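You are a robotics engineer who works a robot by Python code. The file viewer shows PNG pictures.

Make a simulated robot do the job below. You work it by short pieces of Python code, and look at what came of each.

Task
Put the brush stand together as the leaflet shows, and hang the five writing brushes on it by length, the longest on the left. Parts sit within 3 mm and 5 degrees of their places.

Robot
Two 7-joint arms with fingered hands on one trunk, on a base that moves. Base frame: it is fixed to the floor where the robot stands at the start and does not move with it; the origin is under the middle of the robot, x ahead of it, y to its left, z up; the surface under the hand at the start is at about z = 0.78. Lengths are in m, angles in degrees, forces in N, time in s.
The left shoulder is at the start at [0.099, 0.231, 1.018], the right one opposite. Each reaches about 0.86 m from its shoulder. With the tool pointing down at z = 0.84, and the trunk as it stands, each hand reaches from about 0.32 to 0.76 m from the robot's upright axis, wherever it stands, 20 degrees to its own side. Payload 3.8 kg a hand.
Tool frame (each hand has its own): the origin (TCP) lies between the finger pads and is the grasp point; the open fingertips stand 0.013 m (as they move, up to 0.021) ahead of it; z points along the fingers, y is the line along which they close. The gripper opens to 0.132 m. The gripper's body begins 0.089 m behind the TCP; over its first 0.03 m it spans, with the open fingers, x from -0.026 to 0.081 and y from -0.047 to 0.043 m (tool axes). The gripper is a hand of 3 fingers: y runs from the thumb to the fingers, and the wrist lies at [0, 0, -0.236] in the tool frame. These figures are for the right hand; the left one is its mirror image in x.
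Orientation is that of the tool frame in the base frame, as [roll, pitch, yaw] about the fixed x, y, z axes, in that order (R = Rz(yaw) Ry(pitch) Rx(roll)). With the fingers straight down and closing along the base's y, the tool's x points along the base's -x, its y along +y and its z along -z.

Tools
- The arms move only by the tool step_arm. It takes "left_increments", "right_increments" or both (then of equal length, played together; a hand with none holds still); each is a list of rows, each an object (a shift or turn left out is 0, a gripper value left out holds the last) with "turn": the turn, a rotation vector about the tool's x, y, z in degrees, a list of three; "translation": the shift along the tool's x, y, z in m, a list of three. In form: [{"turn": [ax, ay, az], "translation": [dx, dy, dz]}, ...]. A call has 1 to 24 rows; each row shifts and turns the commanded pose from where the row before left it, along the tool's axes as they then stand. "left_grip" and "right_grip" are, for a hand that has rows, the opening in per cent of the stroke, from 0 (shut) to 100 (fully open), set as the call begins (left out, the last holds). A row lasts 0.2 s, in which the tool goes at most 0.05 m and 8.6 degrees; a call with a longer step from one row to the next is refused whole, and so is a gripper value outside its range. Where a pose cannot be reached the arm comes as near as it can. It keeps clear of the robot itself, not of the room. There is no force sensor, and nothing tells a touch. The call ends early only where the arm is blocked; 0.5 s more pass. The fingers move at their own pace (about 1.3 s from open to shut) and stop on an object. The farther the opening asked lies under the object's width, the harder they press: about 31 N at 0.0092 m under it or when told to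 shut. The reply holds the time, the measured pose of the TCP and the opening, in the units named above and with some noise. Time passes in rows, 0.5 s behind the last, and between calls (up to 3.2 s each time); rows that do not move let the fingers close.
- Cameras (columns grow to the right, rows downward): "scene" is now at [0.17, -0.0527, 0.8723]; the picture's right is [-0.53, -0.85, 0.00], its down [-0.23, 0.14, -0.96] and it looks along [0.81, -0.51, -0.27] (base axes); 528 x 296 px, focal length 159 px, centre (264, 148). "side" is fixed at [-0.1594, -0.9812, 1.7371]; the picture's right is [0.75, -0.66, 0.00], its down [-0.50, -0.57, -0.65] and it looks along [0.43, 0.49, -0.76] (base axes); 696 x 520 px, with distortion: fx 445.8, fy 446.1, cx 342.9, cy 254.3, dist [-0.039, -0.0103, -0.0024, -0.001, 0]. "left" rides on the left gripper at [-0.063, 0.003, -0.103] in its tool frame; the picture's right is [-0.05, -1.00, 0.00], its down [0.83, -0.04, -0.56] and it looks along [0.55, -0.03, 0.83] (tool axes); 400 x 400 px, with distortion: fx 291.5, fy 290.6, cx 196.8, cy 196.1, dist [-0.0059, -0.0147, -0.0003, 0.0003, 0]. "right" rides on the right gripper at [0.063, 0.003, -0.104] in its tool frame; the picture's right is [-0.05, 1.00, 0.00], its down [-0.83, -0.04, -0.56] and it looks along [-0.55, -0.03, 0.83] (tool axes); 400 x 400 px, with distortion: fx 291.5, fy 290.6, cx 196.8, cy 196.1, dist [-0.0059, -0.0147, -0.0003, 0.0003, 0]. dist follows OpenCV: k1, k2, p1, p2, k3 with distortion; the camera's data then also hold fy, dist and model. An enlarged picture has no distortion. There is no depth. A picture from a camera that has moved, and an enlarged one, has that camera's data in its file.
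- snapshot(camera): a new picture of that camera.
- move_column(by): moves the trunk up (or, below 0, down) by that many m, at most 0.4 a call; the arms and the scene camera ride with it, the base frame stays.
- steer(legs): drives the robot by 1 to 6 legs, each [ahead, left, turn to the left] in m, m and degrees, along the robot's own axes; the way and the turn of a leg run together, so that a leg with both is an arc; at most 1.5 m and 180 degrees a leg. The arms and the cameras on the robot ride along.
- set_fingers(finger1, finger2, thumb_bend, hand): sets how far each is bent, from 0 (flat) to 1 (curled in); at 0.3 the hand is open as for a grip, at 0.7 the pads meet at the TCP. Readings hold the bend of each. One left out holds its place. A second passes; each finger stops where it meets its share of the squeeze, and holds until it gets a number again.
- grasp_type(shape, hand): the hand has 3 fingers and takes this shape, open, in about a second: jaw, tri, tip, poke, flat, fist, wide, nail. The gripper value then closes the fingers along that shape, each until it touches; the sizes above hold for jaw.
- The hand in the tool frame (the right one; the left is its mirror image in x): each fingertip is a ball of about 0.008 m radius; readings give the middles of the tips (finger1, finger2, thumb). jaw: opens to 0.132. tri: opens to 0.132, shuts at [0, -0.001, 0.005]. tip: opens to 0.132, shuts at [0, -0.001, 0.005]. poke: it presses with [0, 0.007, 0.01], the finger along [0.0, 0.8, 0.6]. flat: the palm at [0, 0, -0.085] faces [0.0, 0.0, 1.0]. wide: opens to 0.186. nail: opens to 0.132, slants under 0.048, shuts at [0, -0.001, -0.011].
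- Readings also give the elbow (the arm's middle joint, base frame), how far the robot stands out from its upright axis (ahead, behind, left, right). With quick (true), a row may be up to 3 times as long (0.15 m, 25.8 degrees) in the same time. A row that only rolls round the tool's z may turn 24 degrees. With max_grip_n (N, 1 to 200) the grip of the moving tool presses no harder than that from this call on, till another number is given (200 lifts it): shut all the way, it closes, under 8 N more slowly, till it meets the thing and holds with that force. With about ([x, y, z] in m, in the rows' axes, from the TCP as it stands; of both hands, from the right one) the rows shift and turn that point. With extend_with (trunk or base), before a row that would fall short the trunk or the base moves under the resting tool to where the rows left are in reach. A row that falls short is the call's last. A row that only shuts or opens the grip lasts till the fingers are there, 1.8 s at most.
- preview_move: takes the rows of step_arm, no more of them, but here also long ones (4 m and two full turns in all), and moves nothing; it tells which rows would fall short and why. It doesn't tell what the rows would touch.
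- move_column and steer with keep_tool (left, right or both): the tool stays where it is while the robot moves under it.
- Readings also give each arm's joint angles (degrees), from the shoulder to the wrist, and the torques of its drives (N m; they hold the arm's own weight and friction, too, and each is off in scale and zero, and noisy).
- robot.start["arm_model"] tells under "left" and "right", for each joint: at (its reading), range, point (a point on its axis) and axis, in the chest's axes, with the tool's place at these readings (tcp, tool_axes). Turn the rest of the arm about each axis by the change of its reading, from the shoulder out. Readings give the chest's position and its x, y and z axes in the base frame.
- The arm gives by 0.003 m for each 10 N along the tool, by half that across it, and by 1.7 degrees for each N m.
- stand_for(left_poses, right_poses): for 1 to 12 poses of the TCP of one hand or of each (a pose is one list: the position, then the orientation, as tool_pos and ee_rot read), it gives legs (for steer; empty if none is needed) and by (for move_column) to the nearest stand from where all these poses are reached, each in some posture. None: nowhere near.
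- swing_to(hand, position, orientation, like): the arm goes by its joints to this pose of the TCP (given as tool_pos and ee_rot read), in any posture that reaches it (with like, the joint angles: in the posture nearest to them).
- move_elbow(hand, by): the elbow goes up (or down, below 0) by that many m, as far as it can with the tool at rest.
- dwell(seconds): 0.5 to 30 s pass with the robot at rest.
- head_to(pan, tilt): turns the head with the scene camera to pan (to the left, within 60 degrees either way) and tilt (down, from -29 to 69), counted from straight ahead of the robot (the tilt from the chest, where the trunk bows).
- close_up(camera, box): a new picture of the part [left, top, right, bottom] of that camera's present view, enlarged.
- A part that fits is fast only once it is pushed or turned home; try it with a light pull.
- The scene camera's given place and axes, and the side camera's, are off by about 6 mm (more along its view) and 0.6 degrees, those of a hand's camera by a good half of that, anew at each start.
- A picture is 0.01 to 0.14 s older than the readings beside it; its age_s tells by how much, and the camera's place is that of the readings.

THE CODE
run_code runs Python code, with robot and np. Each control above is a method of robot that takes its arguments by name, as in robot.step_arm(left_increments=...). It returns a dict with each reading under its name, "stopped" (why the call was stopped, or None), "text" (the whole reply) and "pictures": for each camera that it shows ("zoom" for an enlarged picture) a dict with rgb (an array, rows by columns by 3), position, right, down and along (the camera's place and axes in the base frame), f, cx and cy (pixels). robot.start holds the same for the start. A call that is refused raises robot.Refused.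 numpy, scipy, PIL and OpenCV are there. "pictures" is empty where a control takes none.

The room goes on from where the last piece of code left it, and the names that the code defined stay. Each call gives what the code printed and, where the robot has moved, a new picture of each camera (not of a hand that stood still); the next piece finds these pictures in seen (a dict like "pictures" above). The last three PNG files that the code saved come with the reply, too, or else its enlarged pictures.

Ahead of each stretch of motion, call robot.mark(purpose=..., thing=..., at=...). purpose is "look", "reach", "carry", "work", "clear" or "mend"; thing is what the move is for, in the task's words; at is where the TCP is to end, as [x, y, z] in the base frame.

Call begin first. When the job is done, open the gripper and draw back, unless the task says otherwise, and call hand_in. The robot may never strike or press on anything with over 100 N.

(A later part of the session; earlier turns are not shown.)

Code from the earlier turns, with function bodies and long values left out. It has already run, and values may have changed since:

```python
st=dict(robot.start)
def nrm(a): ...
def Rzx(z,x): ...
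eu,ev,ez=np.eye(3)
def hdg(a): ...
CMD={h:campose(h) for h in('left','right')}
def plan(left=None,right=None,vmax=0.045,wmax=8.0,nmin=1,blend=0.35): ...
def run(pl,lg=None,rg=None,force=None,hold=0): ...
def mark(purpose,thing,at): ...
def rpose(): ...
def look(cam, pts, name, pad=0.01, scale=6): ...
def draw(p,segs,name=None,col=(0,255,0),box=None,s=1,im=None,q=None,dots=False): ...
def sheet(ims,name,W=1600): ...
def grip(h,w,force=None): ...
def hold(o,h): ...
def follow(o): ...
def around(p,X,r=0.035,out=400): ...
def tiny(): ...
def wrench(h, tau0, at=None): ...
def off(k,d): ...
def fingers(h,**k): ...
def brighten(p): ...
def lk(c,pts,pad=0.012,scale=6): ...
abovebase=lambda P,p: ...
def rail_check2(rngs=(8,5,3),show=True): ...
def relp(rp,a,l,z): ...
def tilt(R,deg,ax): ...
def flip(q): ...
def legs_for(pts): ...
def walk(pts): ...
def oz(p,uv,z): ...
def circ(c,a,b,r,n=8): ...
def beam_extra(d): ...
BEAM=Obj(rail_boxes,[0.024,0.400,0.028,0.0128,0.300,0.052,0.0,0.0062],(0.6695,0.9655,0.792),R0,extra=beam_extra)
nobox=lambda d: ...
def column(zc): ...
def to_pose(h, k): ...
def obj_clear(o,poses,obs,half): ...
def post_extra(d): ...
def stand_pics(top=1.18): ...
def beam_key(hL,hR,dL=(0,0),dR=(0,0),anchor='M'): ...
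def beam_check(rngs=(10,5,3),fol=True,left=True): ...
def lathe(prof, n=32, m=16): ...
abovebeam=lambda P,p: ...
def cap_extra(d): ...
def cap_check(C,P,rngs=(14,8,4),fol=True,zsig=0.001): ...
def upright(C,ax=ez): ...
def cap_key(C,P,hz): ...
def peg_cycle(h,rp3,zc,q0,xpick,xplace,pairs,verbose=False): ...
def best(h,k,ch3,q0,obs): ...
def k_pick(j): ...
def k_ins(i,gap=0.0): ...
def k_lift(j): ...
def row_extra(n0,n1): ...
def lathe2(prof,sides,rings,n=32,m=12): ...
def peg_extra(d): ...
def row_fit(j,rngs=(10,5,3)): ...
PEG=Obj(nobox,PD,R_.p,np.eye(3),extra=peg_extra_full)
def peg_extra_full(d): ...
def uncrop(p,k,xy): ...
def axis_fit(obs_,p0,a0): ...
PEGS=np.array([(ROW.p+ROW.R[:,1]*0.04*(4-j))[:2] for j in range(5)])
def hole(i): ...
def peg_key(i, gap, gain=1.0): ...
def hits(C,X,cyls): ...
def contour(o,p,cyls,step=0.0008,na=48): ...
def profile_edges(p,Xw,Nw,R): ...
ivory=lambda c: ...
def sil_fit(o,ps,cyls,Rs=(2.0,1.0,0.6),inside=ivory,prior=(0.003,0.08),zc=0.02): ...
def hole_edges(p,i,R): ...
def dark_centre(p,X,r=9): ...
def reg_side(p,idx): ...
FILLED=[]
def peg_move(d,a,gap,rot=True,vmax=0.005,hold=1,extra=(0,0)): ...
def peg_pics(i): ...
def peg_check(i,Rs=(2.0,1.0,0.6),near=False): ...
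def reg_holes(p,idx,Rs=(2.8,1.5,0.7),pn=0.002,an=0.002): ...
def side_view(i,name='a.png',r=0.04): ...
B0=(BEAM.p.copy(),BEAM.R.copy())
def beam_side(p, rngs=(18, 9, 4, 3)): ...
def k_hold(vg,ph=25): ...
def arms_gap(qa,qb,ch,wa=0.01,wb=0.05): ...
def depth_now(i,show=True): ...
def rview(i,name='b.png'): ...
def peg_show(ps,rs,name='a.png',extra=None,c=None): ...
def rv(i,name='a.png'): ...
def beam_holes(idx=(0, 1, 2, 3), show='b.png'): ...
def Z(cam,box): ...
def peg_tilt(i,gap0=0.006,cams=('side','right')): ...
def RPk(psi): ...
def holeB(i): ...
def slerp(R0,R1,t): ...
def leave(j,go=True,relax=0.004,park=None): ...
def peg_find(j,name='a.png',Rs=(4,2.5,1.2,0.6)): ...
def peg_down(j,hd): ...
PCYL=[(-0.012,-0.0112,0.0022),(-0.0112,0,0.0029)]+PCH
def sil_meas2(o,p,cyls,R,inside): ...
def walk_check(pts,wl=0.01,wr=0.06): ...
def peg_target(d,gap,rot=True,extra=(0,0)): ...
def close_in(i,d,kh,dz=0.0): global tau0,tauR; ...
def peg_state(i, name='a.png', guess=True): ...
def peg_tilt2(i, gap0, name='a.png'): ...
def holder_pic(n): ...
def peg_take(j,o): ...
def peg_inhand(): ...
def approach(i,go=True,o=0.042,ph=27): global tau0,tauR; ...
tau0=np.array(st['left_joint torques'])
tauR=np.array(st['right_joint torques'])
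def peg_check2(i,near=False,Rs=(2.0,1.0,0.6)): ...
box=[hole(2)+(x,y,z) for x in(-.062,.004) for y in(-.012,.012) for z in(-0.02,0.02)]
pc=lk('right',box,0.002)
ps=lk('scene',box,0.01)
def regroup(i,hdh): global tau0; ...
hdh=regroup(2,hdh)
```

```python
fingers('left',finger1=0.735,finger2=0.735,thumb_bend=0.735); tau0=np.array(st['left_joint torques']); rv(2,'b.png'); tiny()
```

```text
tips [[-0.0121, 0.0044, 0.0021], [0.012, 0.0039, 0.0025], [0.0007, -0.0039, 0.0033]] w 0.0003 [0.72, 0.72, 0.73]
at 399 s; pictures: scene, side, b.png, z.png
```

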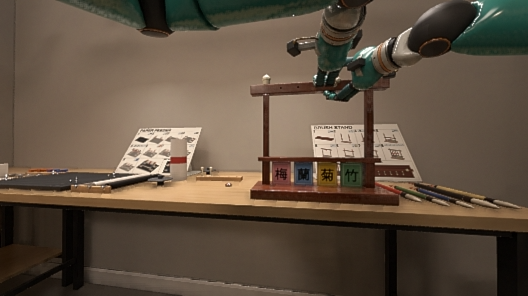

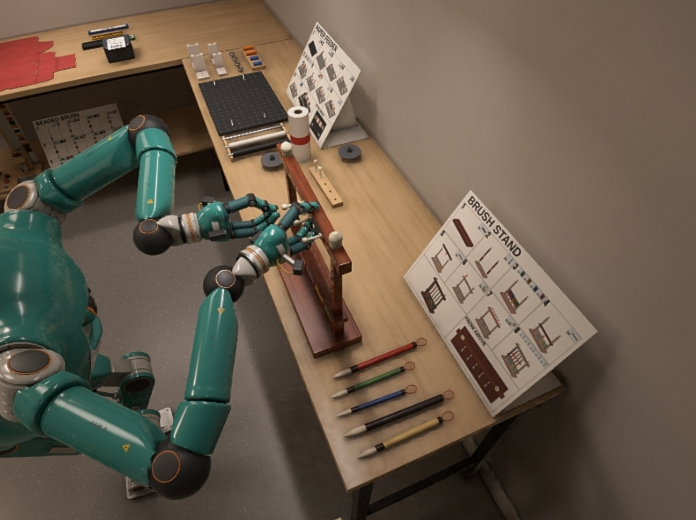

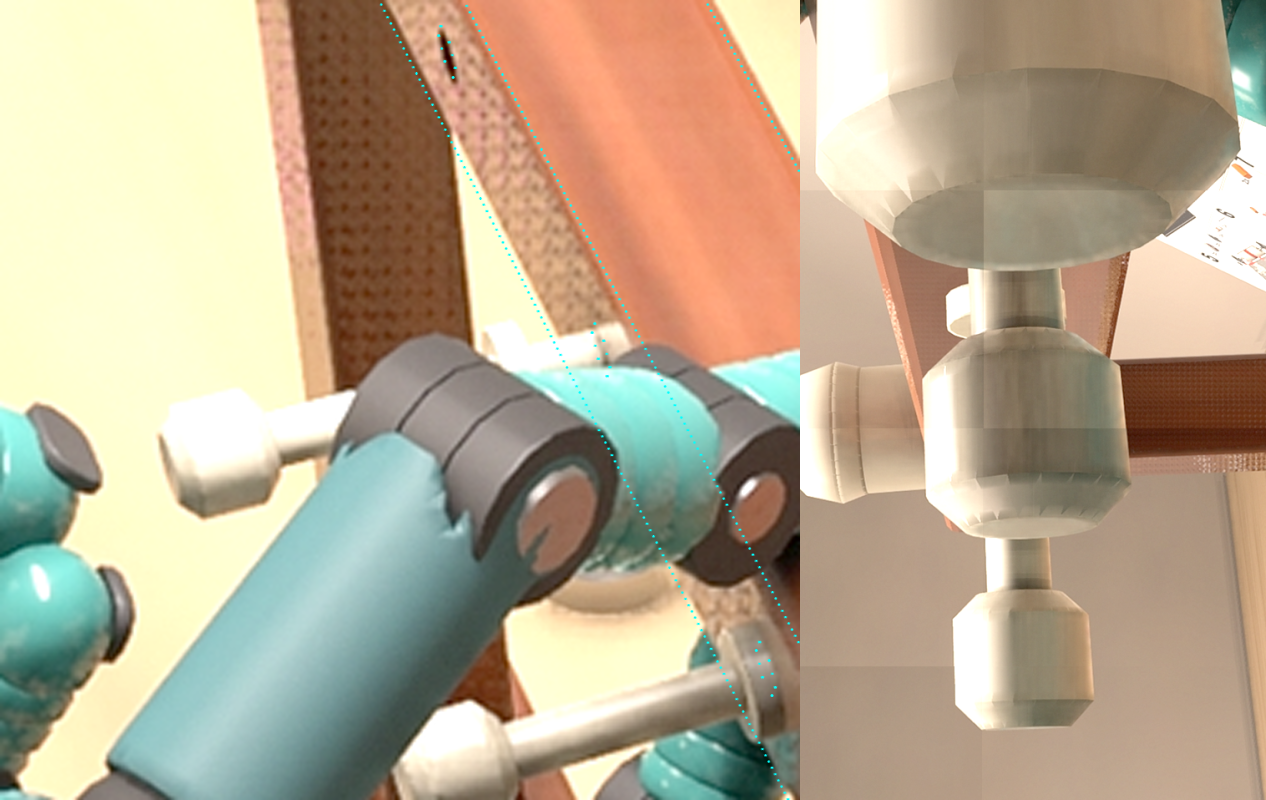

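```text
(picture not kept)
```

```python
c=CMD['left']; print(c[0]); k1=off(c,(0.006,0,-0.0022)); k2=off(c,(0.0115,0,-0.0022)); k3=off(c,(0.0205,0.0017,0.0012)); mark('work','peg',k3[0])
run(plan(left=[k1,k2,k3],vmax=0.004,blend=0.2),hold=1); print(wrench('left',tau0),wrench('right',tauR),st['left_fingertips'])
peg_tilt2(2,0.005); tiny()
```

```text
[ 0.2882 -0.3041  1.1044]
left at [ 0.3051 -0.3021  1.1064] err [-3.6  0.3  0.8] [-0.19 -0.13 -0.28] w 0.0003 q [141  36 -83 107  24 -97 -82] elb [ 0.091 -0.002  1.146]
(array([-8.1,  0.3,  0.5]), array([-0.02,  0.09, -0.13])) (array([ 5.7, -1.3,  2.1]), array([ 0.3 , -0.39,  0.11])) [[-0.0123, 0.0054, 0.0026], [0.0115, 0.0045, 0.0028], [0.0002, -0.0032, 0.0012]]
beam back 4.8 mm, yaw -3.5, score 84
  hand cam [36] dr -0.23 [-0.5  2.7 -0.9] [ 0.02  0.12 -0.23]
  fit [(102, 0.06)] moved [ 0.7 -1.4 -0.7] [ 0.1  2.  -0.3]
collar-hole [-4.2 -1.3 -0.7] tilt (v,z) [ 2.  -0.3]
at 401 s; pictures: scene, left, side, a.png, z.png
```

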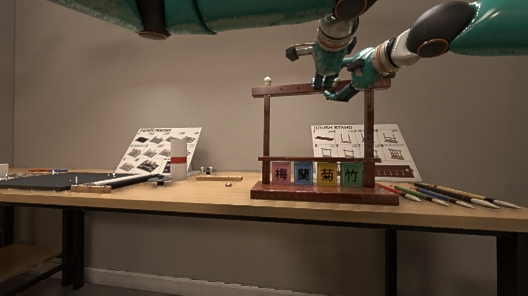

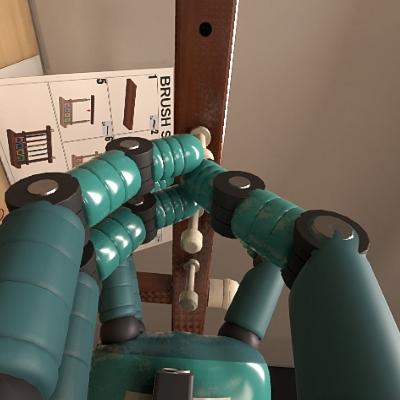

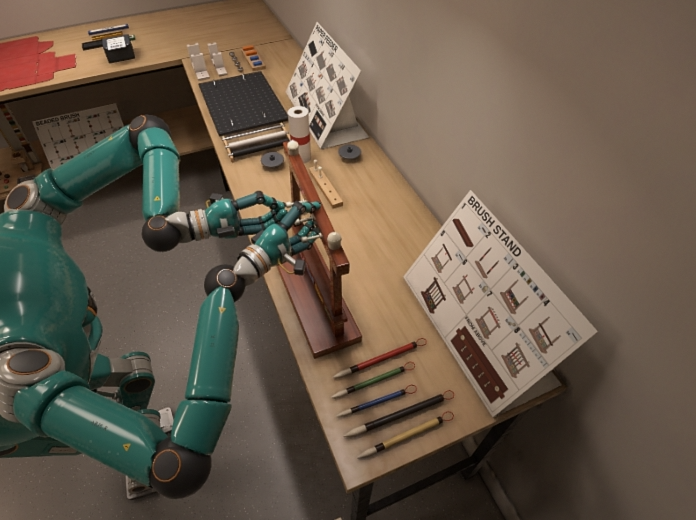

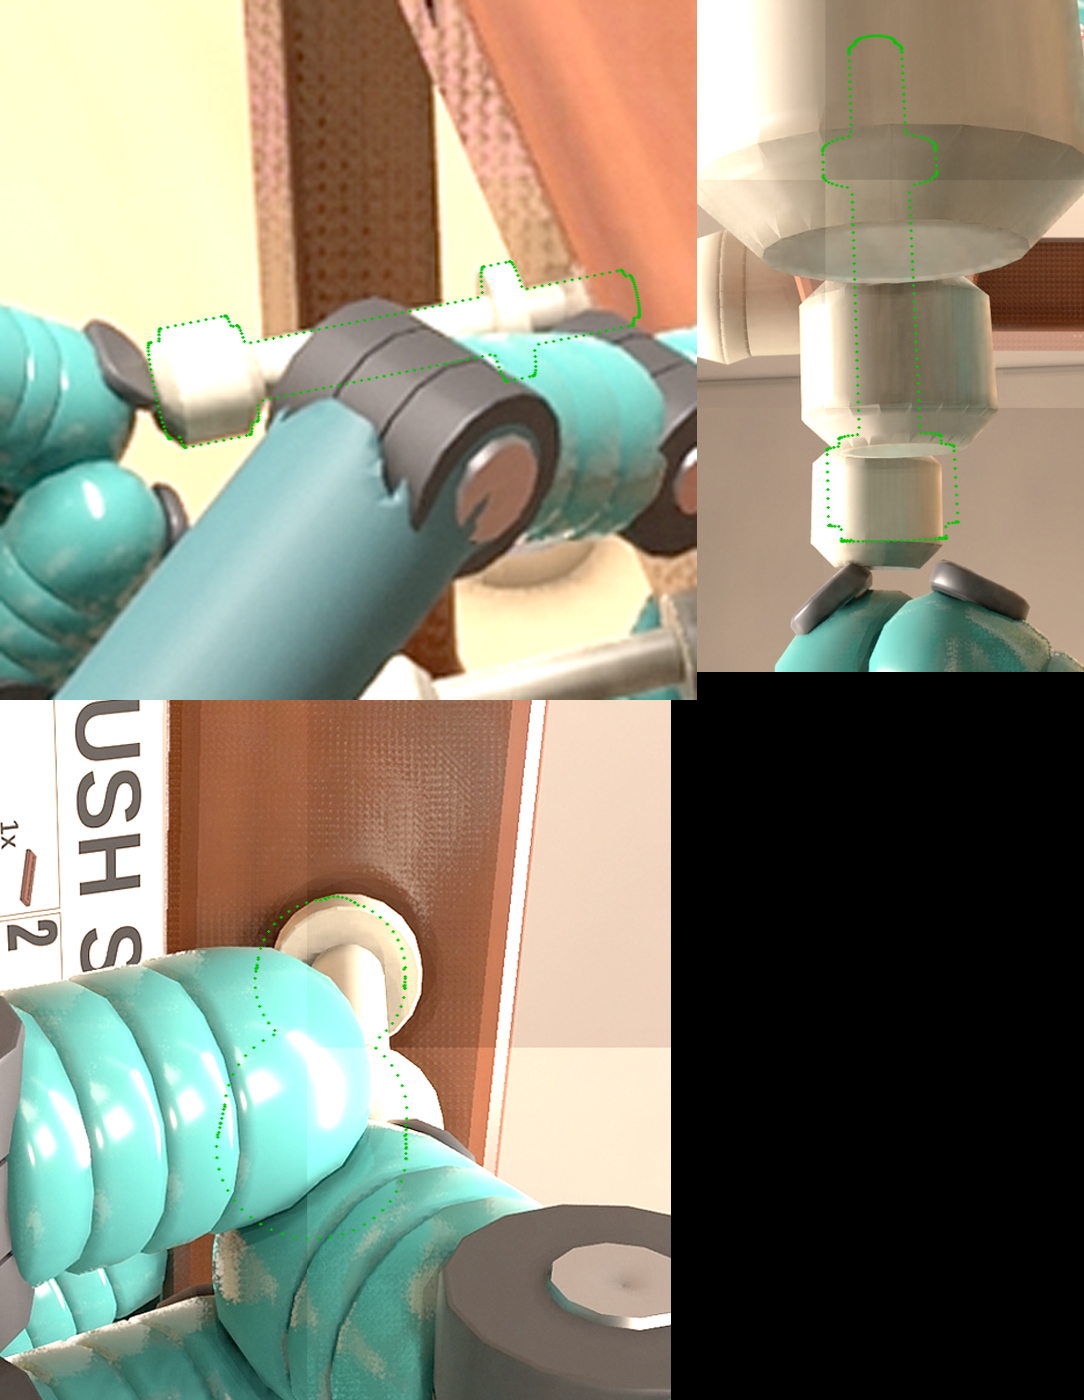

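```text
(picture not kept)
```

```python
c=CMD['left']; k1=off(c,(0.002,0,-0.0013)); k2=off(c,(0.009,0,-0.0013)); mark('work','peg',k2[0])
run(plan(left=[k1,k2],vmax=0.0025,blend=0.3),hold=1); print(wrench('left',tau0),wrench('right',tauR),st['left_fingertips'])
peg_tilt2(2,0.001); tiny()
```

```text
left at [ 0.3129 -0.3034  1.1056] err [-4.8 -1.   1.3] [-0.15 -0.19 -0.52] w 0.0003 q [140  36 -83 105  23 -96 -82] elb [0.087 0.003 1.144]
(array([-10.4,   0.6,  -1.2]), array([-0.04, -0.23, -0.22])) (array([ 7.6, -1.8,  2.4]), array([ 0.27, -0.22,  0.14])) [[-0.0124, 0.002, 0.002], [0.0117, 0.0032, 0.0018], [0.0006, -0.0055, 0.0001]]
beam back 6.0 mm, yaw -3.3, score 87
  hand cam [36] dr -0.22 [-0.4  3.7 -1.8] [ 0.03  0.11 -0.23]
  fit [(88, 0.1)] moved [ 1.4 -1.6 -1.1] [0.2 2.2 0.2]
collar-hole [ 0.5 -1.6 -1.1] tilt (v,z) [2.2 0.2]
at 403 s; pictures: scene, left, side, a.png, z.png
```

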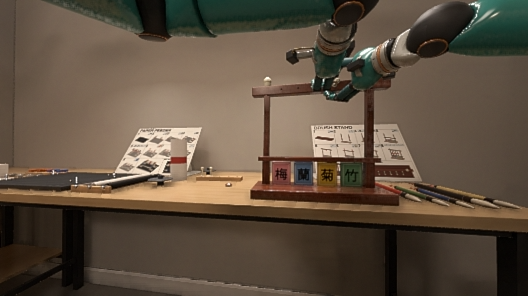

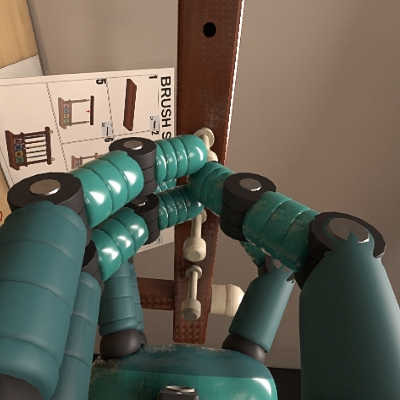

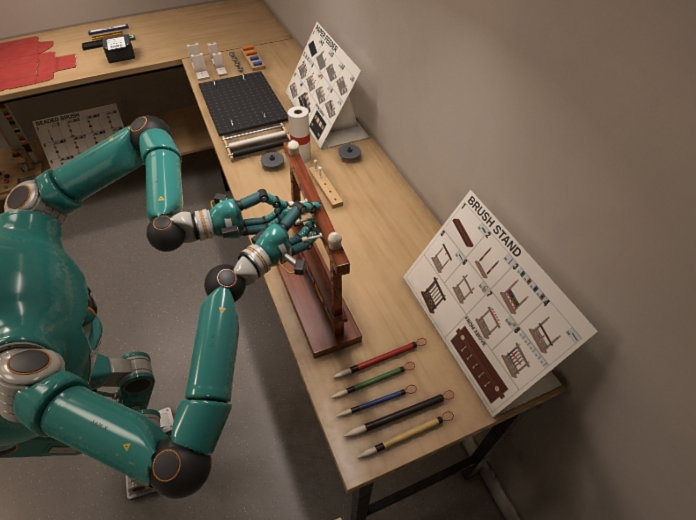

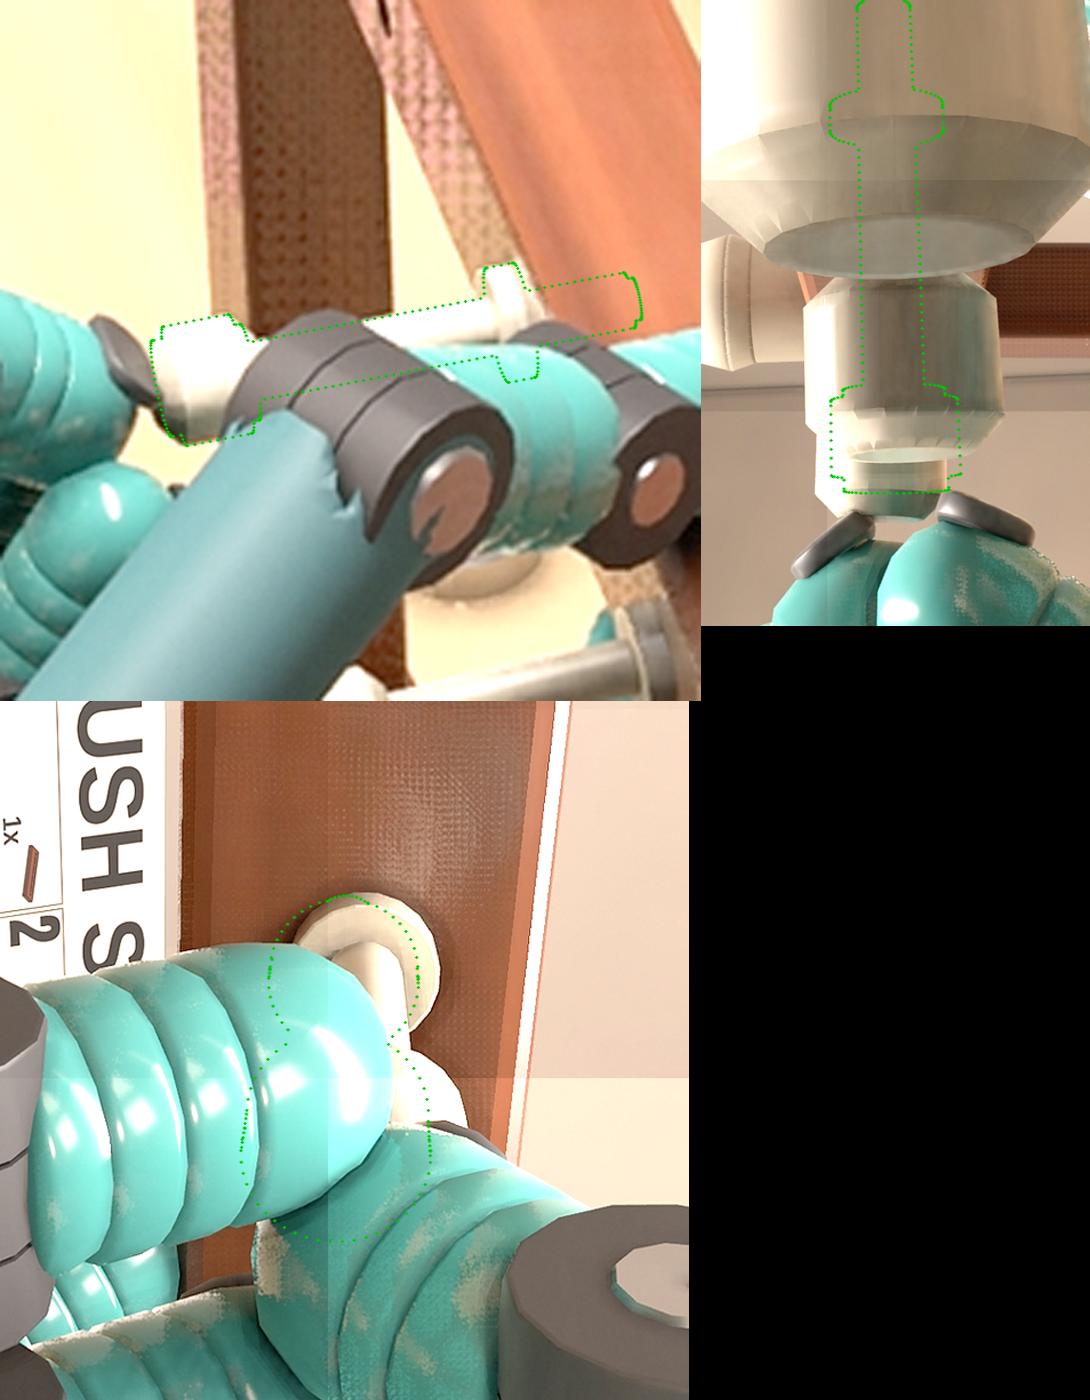

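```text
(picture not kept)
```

```python
k=off(CMD['left'],(0.003,0,-0.001)); mark('work','peg',k[0])
run(plan(left=k,vmax=0.002),hold=1); print(wrench('left',tau0),wrench('right',tauR),st['left_fingertips'])
peg_tilt2(2,0.0); FILLED.append(2)
park=(np.array([0.33,-0.60,1.06]),Rzx(hdg(3),hdg(-87)))
leave(1,go=False,relax=0.0,park=park); tiny()
```

```text
left at [ 0.3131 -0.3043  1.1063] err [-7.6 -1.9  3. ] [-0.18 -0.27 -0.39] w 0.0003 q [140  36 -83 105  23 -96 -82] elb [0.092 0.001 1.142]
(array([-16.1,   1.6,   1.3]), array([ 0.  ,  0.02, -0.21])) (array([11.4, -1.5,  2.5]), array([ 0.27, -0.33,  0.11])) [[-0.0124, 0.0054, 0.0024], [0.0116, 0.0049, 0.0031], [0.0, -0.003, 0.0007]]
beam back 7.0 mm, yaw -3.1, score 69
  hand cam [36] dr -0.21 [-0.4  4.1 -2. ] [ 0.03  0.11 -0.24]
  fit [(67, 0.17)] moved [-0.4 -1.9 -2.3] [0.6 3.7 4.8]
collar-hole [-0.3 -1.9 -2.3] tilt (v,z) [3.8 4.8]
 left 14 rows q [ 113   76  -69   76   96  -98 -118] elb [0.02 0.23 1.07] min clear 91 stand_beam @6 end 130 margin 12 jump 9 err 0.0
 right 7 rows q [ 66 111 -35 123   1 -37 -73] elb [-0.15 -0.77  1.11] min clear 105 stand_beam @4 end 113 margin 8 jump 7 err 0.0
  walk 0.25 [(79, 'table'), (88, 'stand_beam')]
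  walk 0.5 [(79, 'table'), (73, 'stand_beam')]
  walk 0.75 [(31, 'pegs'), (69, 'stand_beam')]
  walk 1 [(22, 'pegs'), (69, 'stand_beam')]
at 404 s; pictures: scene, side, a.png, z.png
```

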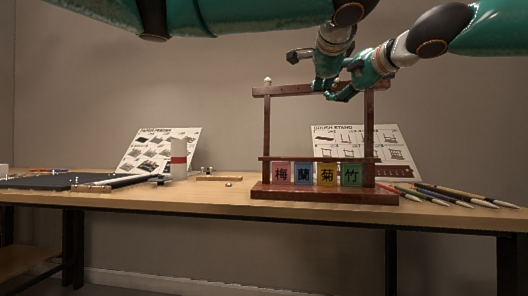

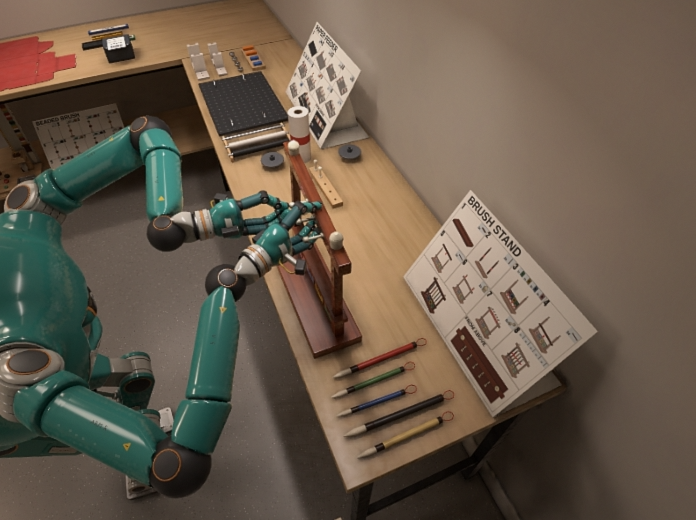

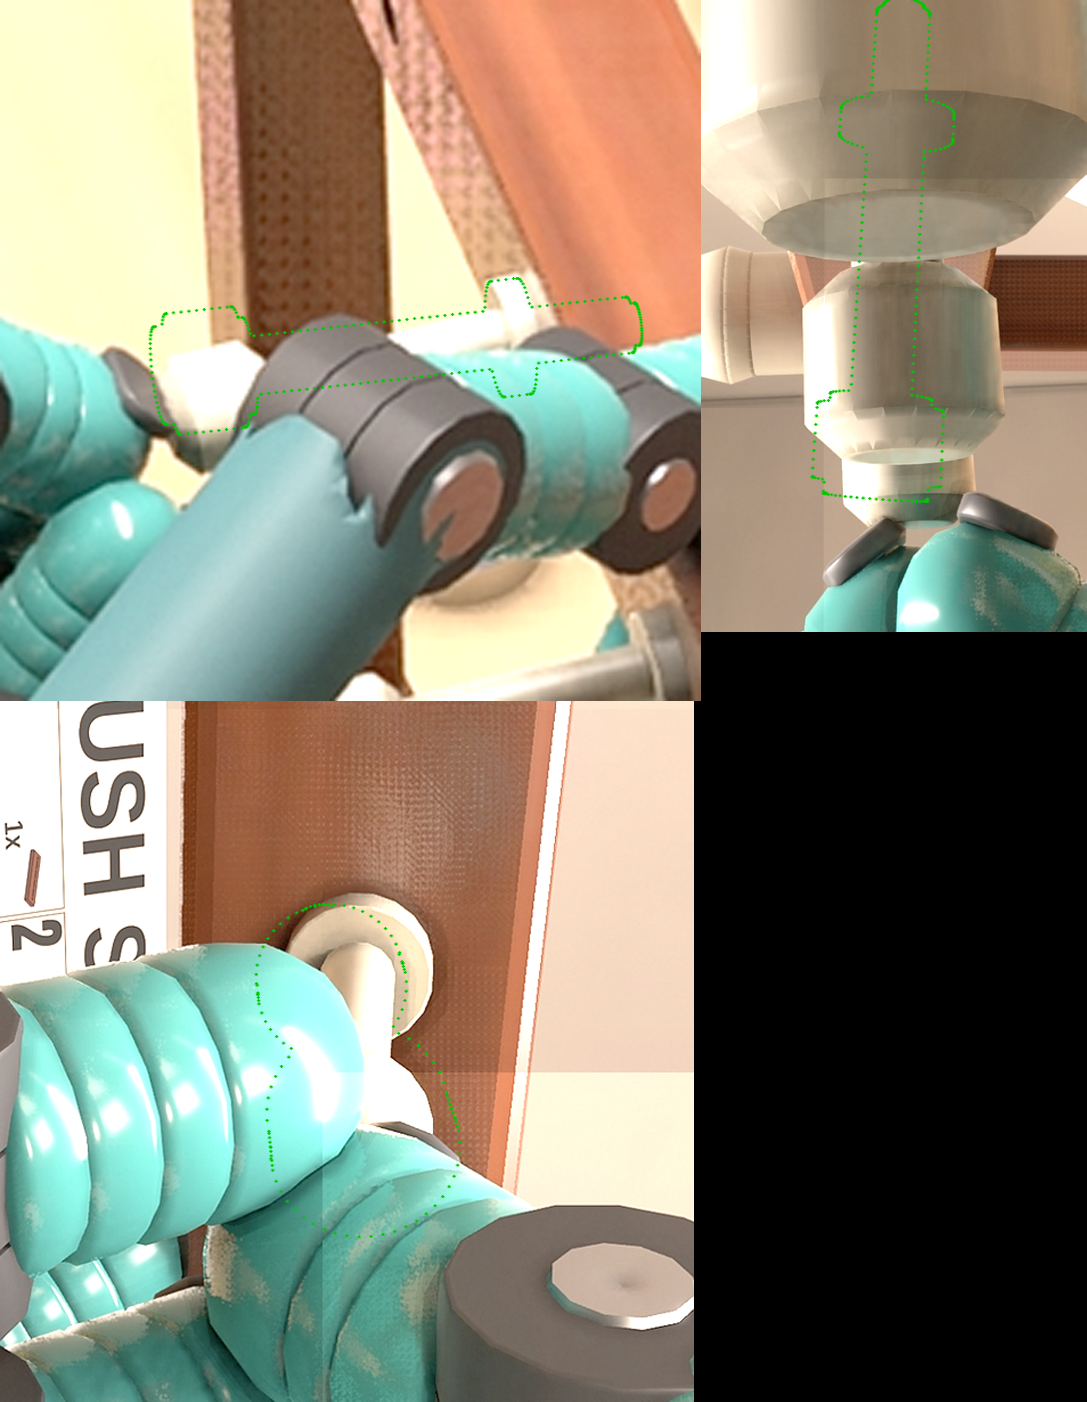

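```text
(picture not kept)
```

```python
leave(1,relax=0.0,park=park)
beam_holes((0,1)); holder_pic(2)
tgt=[(-0.072,rpose()[1],0)]
if walk_check(tgt,0.022)>0.015:
    mark('reach','peg',np.r_[PEGS[1],0.872]); walk(tgt); print(CMD['left'][0]); PEGS[1]=np.array(PEGS[1])+(-0.0015,-0.003); o,p,hd=peg_find(1)
```

```text
left 14 rows q [ 113   76  -69   76   96  -98 -118] elb [0.02 0.23 1.07] min clear 91 stand_beam @6 end 130 margin 12 jump 9 err 0.0
 right 7 rows q [ 66 111 -35 123   1 -37 -73] elb [-0.15 -0.77  1.11] min clear 105 stand_beam @4 end 113 margin 8 jump 7 err 0.0
  walk 0.25 [(79, 'table'), (88, 'stand_beam')]
  walk 0.5 [(79, 'table'), (73, 'stand_beam')]
  walk 0.75 [(31, 'pegs'), (69, 'stand_beam')]
  walk 1 [(22, 'pegs'), (69, 'stand_beam')]
left at [ 0.2994 -0.3023  1.1033] err [ 0.7  0.2 -0. ] [-0.18 -0.04 -0.12] w 0.0003 q [140  36 -83 108  24 -99 -82] elb [0.089 0.    1.144]
right at [ 0.3635 -0.3481  1.1029] err [-1.6  0.1 -0.1] [0.   0.15 0.11] w 0.0272 q [  97   74  -44  116   26  -42 -114] elb [ 0.01  -0.704  1.02 ]
left at [0.2948 0.1185 0.8697] err [ 0.5  1.7 -2.3] [-0.11 -0.18 -0.01] w 0.0209 q [ 114   76  -69   76   96  -97 -118] elb [0.017 0.224 1.066]
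right at [ 0.3292 -0.5997  1.0597] err [-0.8  0.3 -0.3] [-0.04 -0.19 -0.01] w 0.0598 q [ 68 112 -36 124   1 -37 -73] elb [-0.152 -0.773  1.103]
beam back 0.3 mm, yaw -0.2, score 92
walk clearance {'left': (20, 'pegs'), 'right': (68, 'stand_beam')}
robot [-0.07  -0.234 -0.1  ] chest [-0.017 -0.234  1.013]
[0.5341 0.118  0.8691]
  fit [(97, 0.08)] moved [ 0.9 -0.  -0.2] [-0.  0. -0.]
peg [0.5375 0.1138 0.7975] head in the hand frame [ 5.3 -0.5 38.9]
at 411 s; pictures: scene, right, left, side, b.png, c.png, a.png
```

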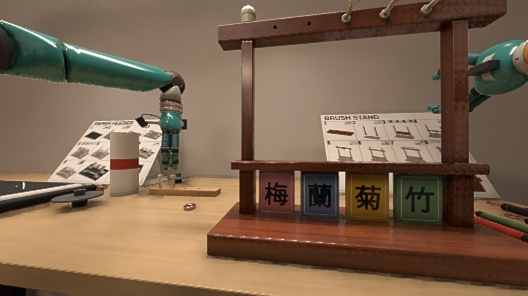

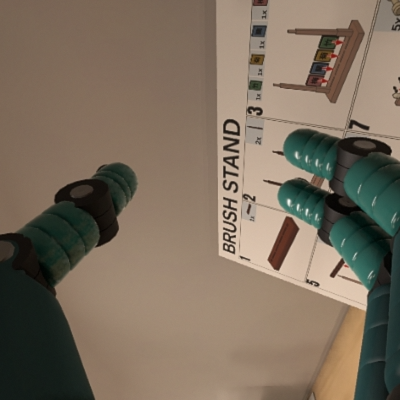

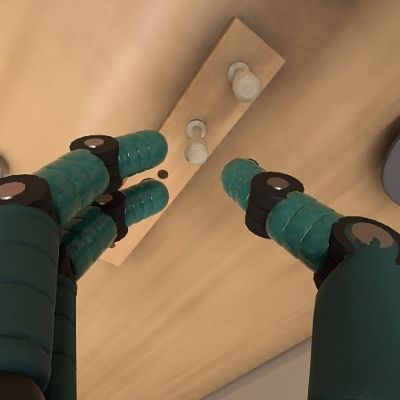

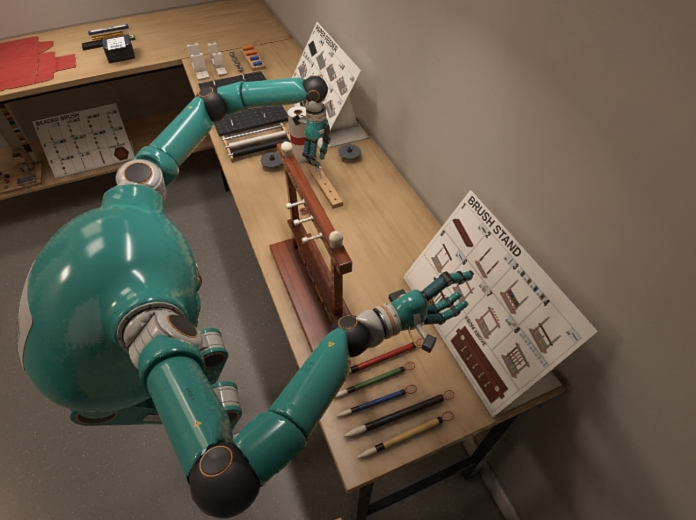

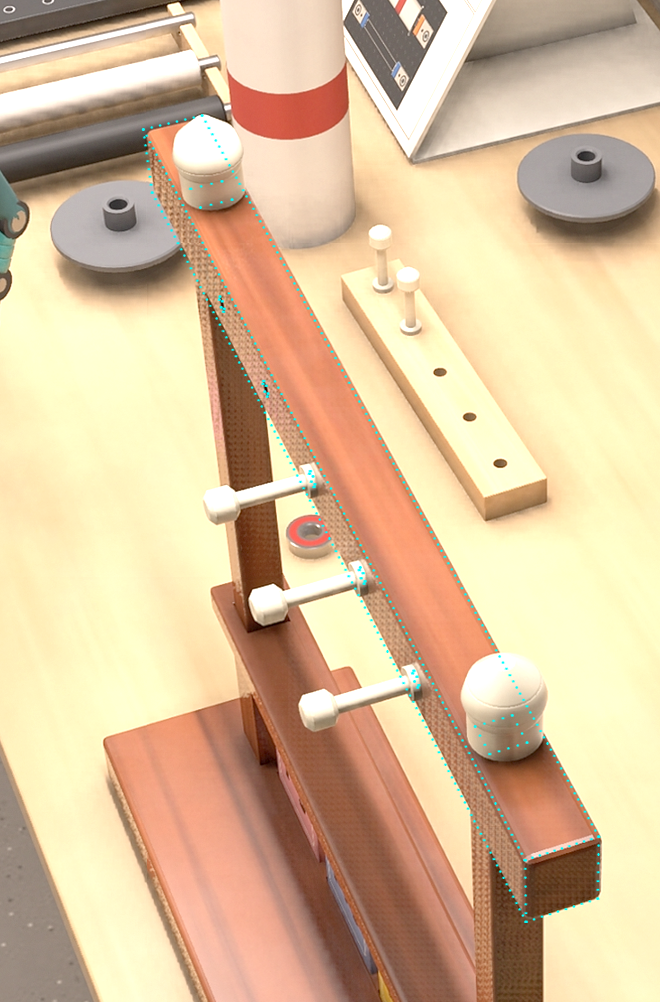

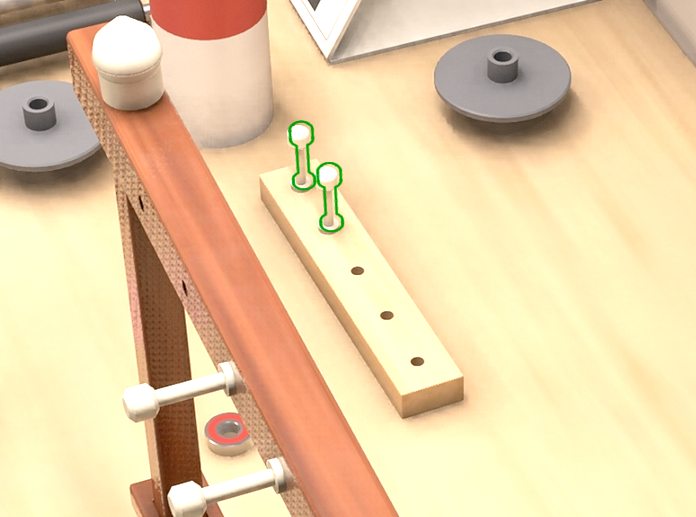

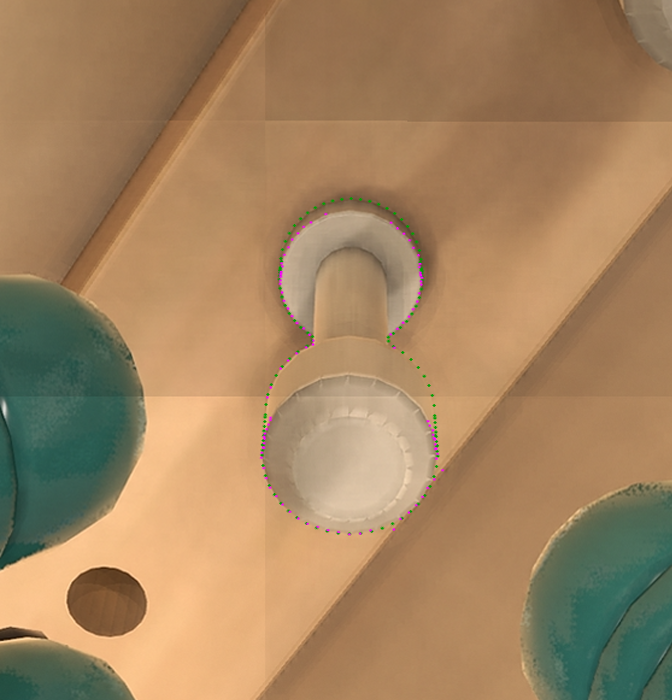

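```python
PEGS[1]=hd[:2].copy(); o,p,hd=peg_down(1,hd+(0.0012,0,-0.0008)); tiny()
```

```text
left at [0.5404 0.1167 0.8346] err [-1.1 -0.6  0.8] [-0.07  0.03  0.01] w 0.0209 q [ 111   75  -70   75   95  -94 -119] elb [0.262 0.223 1.05 ]
  fit [(116, 0.08)] moved [-0.1 -0.4 -0.4] [-0.1  0.1 -0. ]
peg [0.5374 0.1134 0.7973] head in the hand frame [0.9 4.4 4.7]
at 413 s; pictures: scene, left, side, a.png, z.png
```

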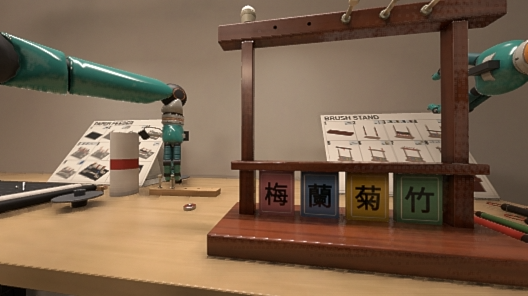

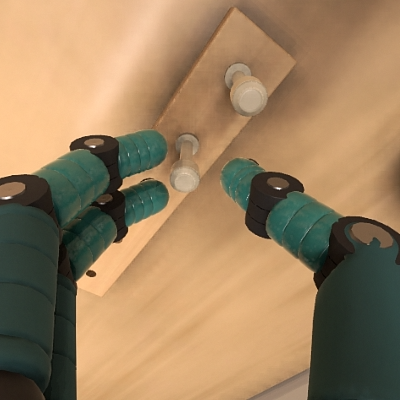

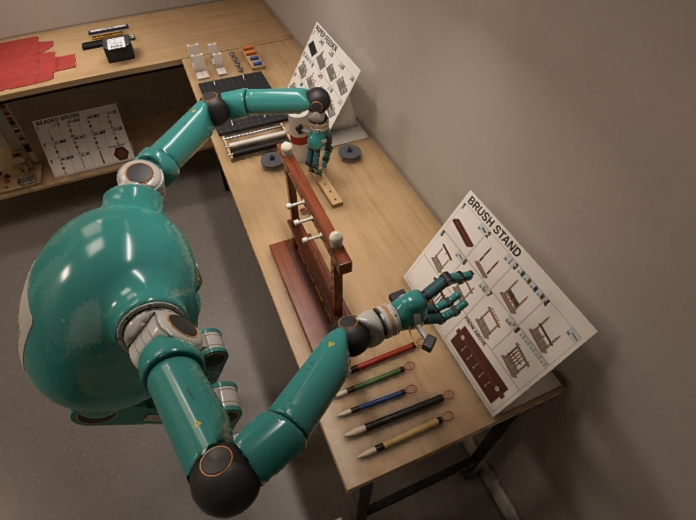

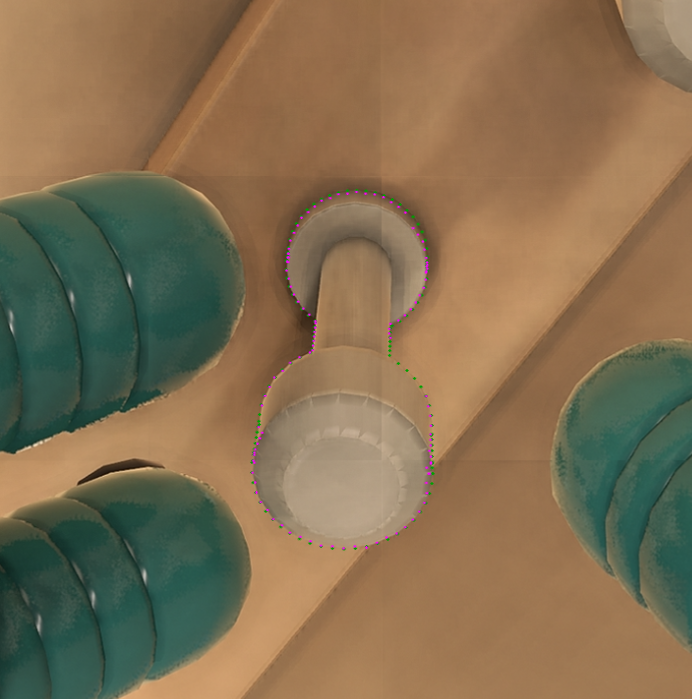

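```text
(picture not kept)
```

```python
peg_take(1,o)
BEAM.p,BEAM.R=B0[0].copy(),B0[1].copy()
tgt=[(-0.31,holeB(1)[1]+0.060,0)]
if st['left_gripper_width']>0.004 and walk_check(tgt)>0.03:
    mark('carry','peg',hole(1)-(0.06,0,0)); walk(tgt); kh=approach(1,go=False)
tiny()
```

```text
tips [[-0.0122, 0.0101, 0.0059], [0.0121, 0.0105, 0.0051], [-0.0009, -0.0097, 0.0058]] w 0.0079 [0.69, 0.68, 0.7]
left at [0.5415 0.1173 0.8968] err [-0.  -0.   0.9] [-0.17  0.03  0.04] w 0.0059 q [ 116   74  -67   71   96 -102 -120] elb [0.267 0.214 1.071]
  fit [(65, 0.06)] moved [ 0.7 -1.2  0.6] [-1.7  1.3 -0.1]
rel [ 3.4  4.6 36.9] [ -2.    2.4 -57.2]
walk clearance {'left': (45, 'roll'), 'right': (49, 'stand_beam')}
robot [-0.313 -0.187  0.   ] chest [-0.261 -0.192  1.012]
 left 14 rows q [ 143   37  -83  108   25 -100  -81] elb [0.08 0.04 1.15] min clear 97 caps @13 end 97 margin 10 jump 11 err 0.1
 right 8 rows q [  92   78  -37  124   28  -45 -114] elb [-0.01 -0.68  1.01] min clear 64 caps @7 end 64 margin 13 jump 11 err 0.1
peg clearance (np.float64(0.009343573795051588), 'stand_beam', 13)
arms gap 0.03026069736062258 0.028125343567570852
at 418 s; pictures: scene, right, left, side, a.png, z.png
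```

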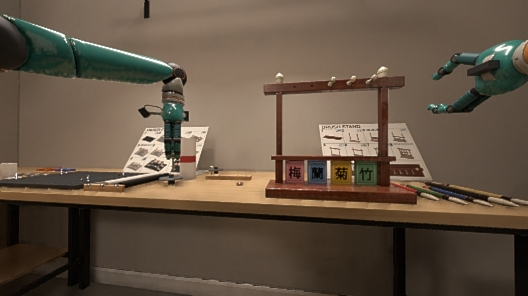

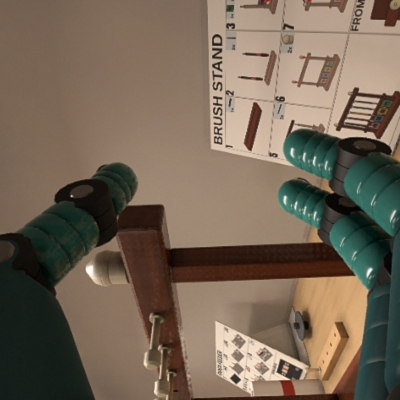

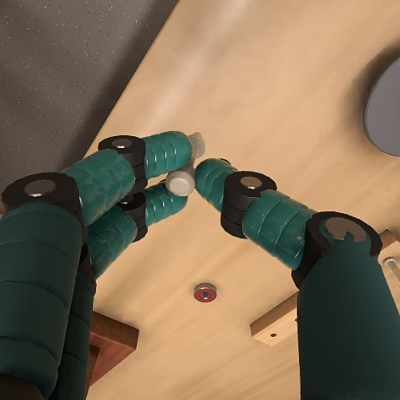

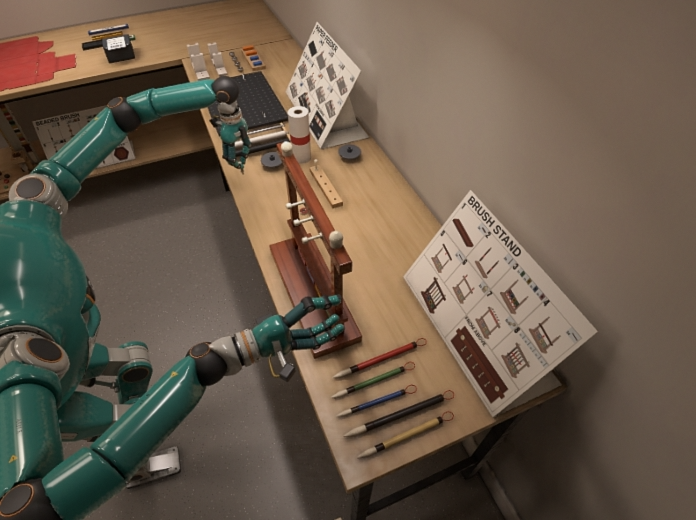

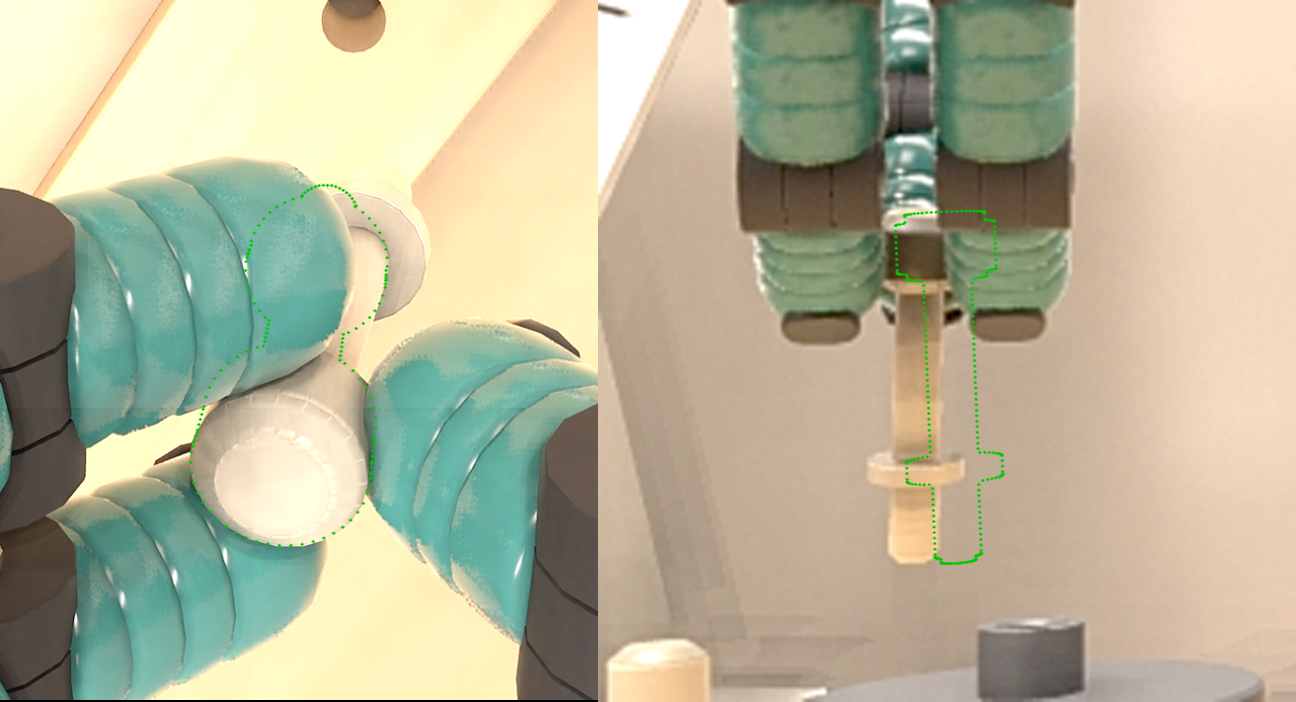

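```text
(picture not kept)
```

```python
PEG.rel=(np.array([0.002,0.0012,0.0372]),Rzx(nrm(np.array([0,0.14,-1])),eu)); follow(PEG)
box=[PEG.p+(x,y,z) for x in(-0.012,0.012) for y in(-0.012,0.012) for z in(-0.014,0.04)]
p=look('left',box,'peg_l',0.003,scale=6); pb=lk('side',box,0.02); ps=lk('scene',box,0.02)
sil_fit(PEG,[p],PCYL,Rs=(2,1,0.6),inside=lambda c:c[:,1]<=c[:,0]*1.05,prior=(0.001,0.05)); hold(PEG,'left'); print('rel',(PEG.rel[0]*1000).round(1),np.degrees(PEG.rel[1][:,2]).round(1))
peg_show([p,ps,pb],(0.028,0.05,0.05)); print(st['left_fingertips'])
```

```text
fit [(93, 0.04)] moved [-0.1  0.5  0.4] [ 0.6 -1.4 -0.1]
rel [ 1.6  1.  36.8] [  1.5   8.3 -56.7]
[[-0.0122, 0.0089, 0.0053], [0.0118, 0.01, 0.0044], [-0.0006, -0.008, 0.0026]]
at 418 s; pictures: a.png
```

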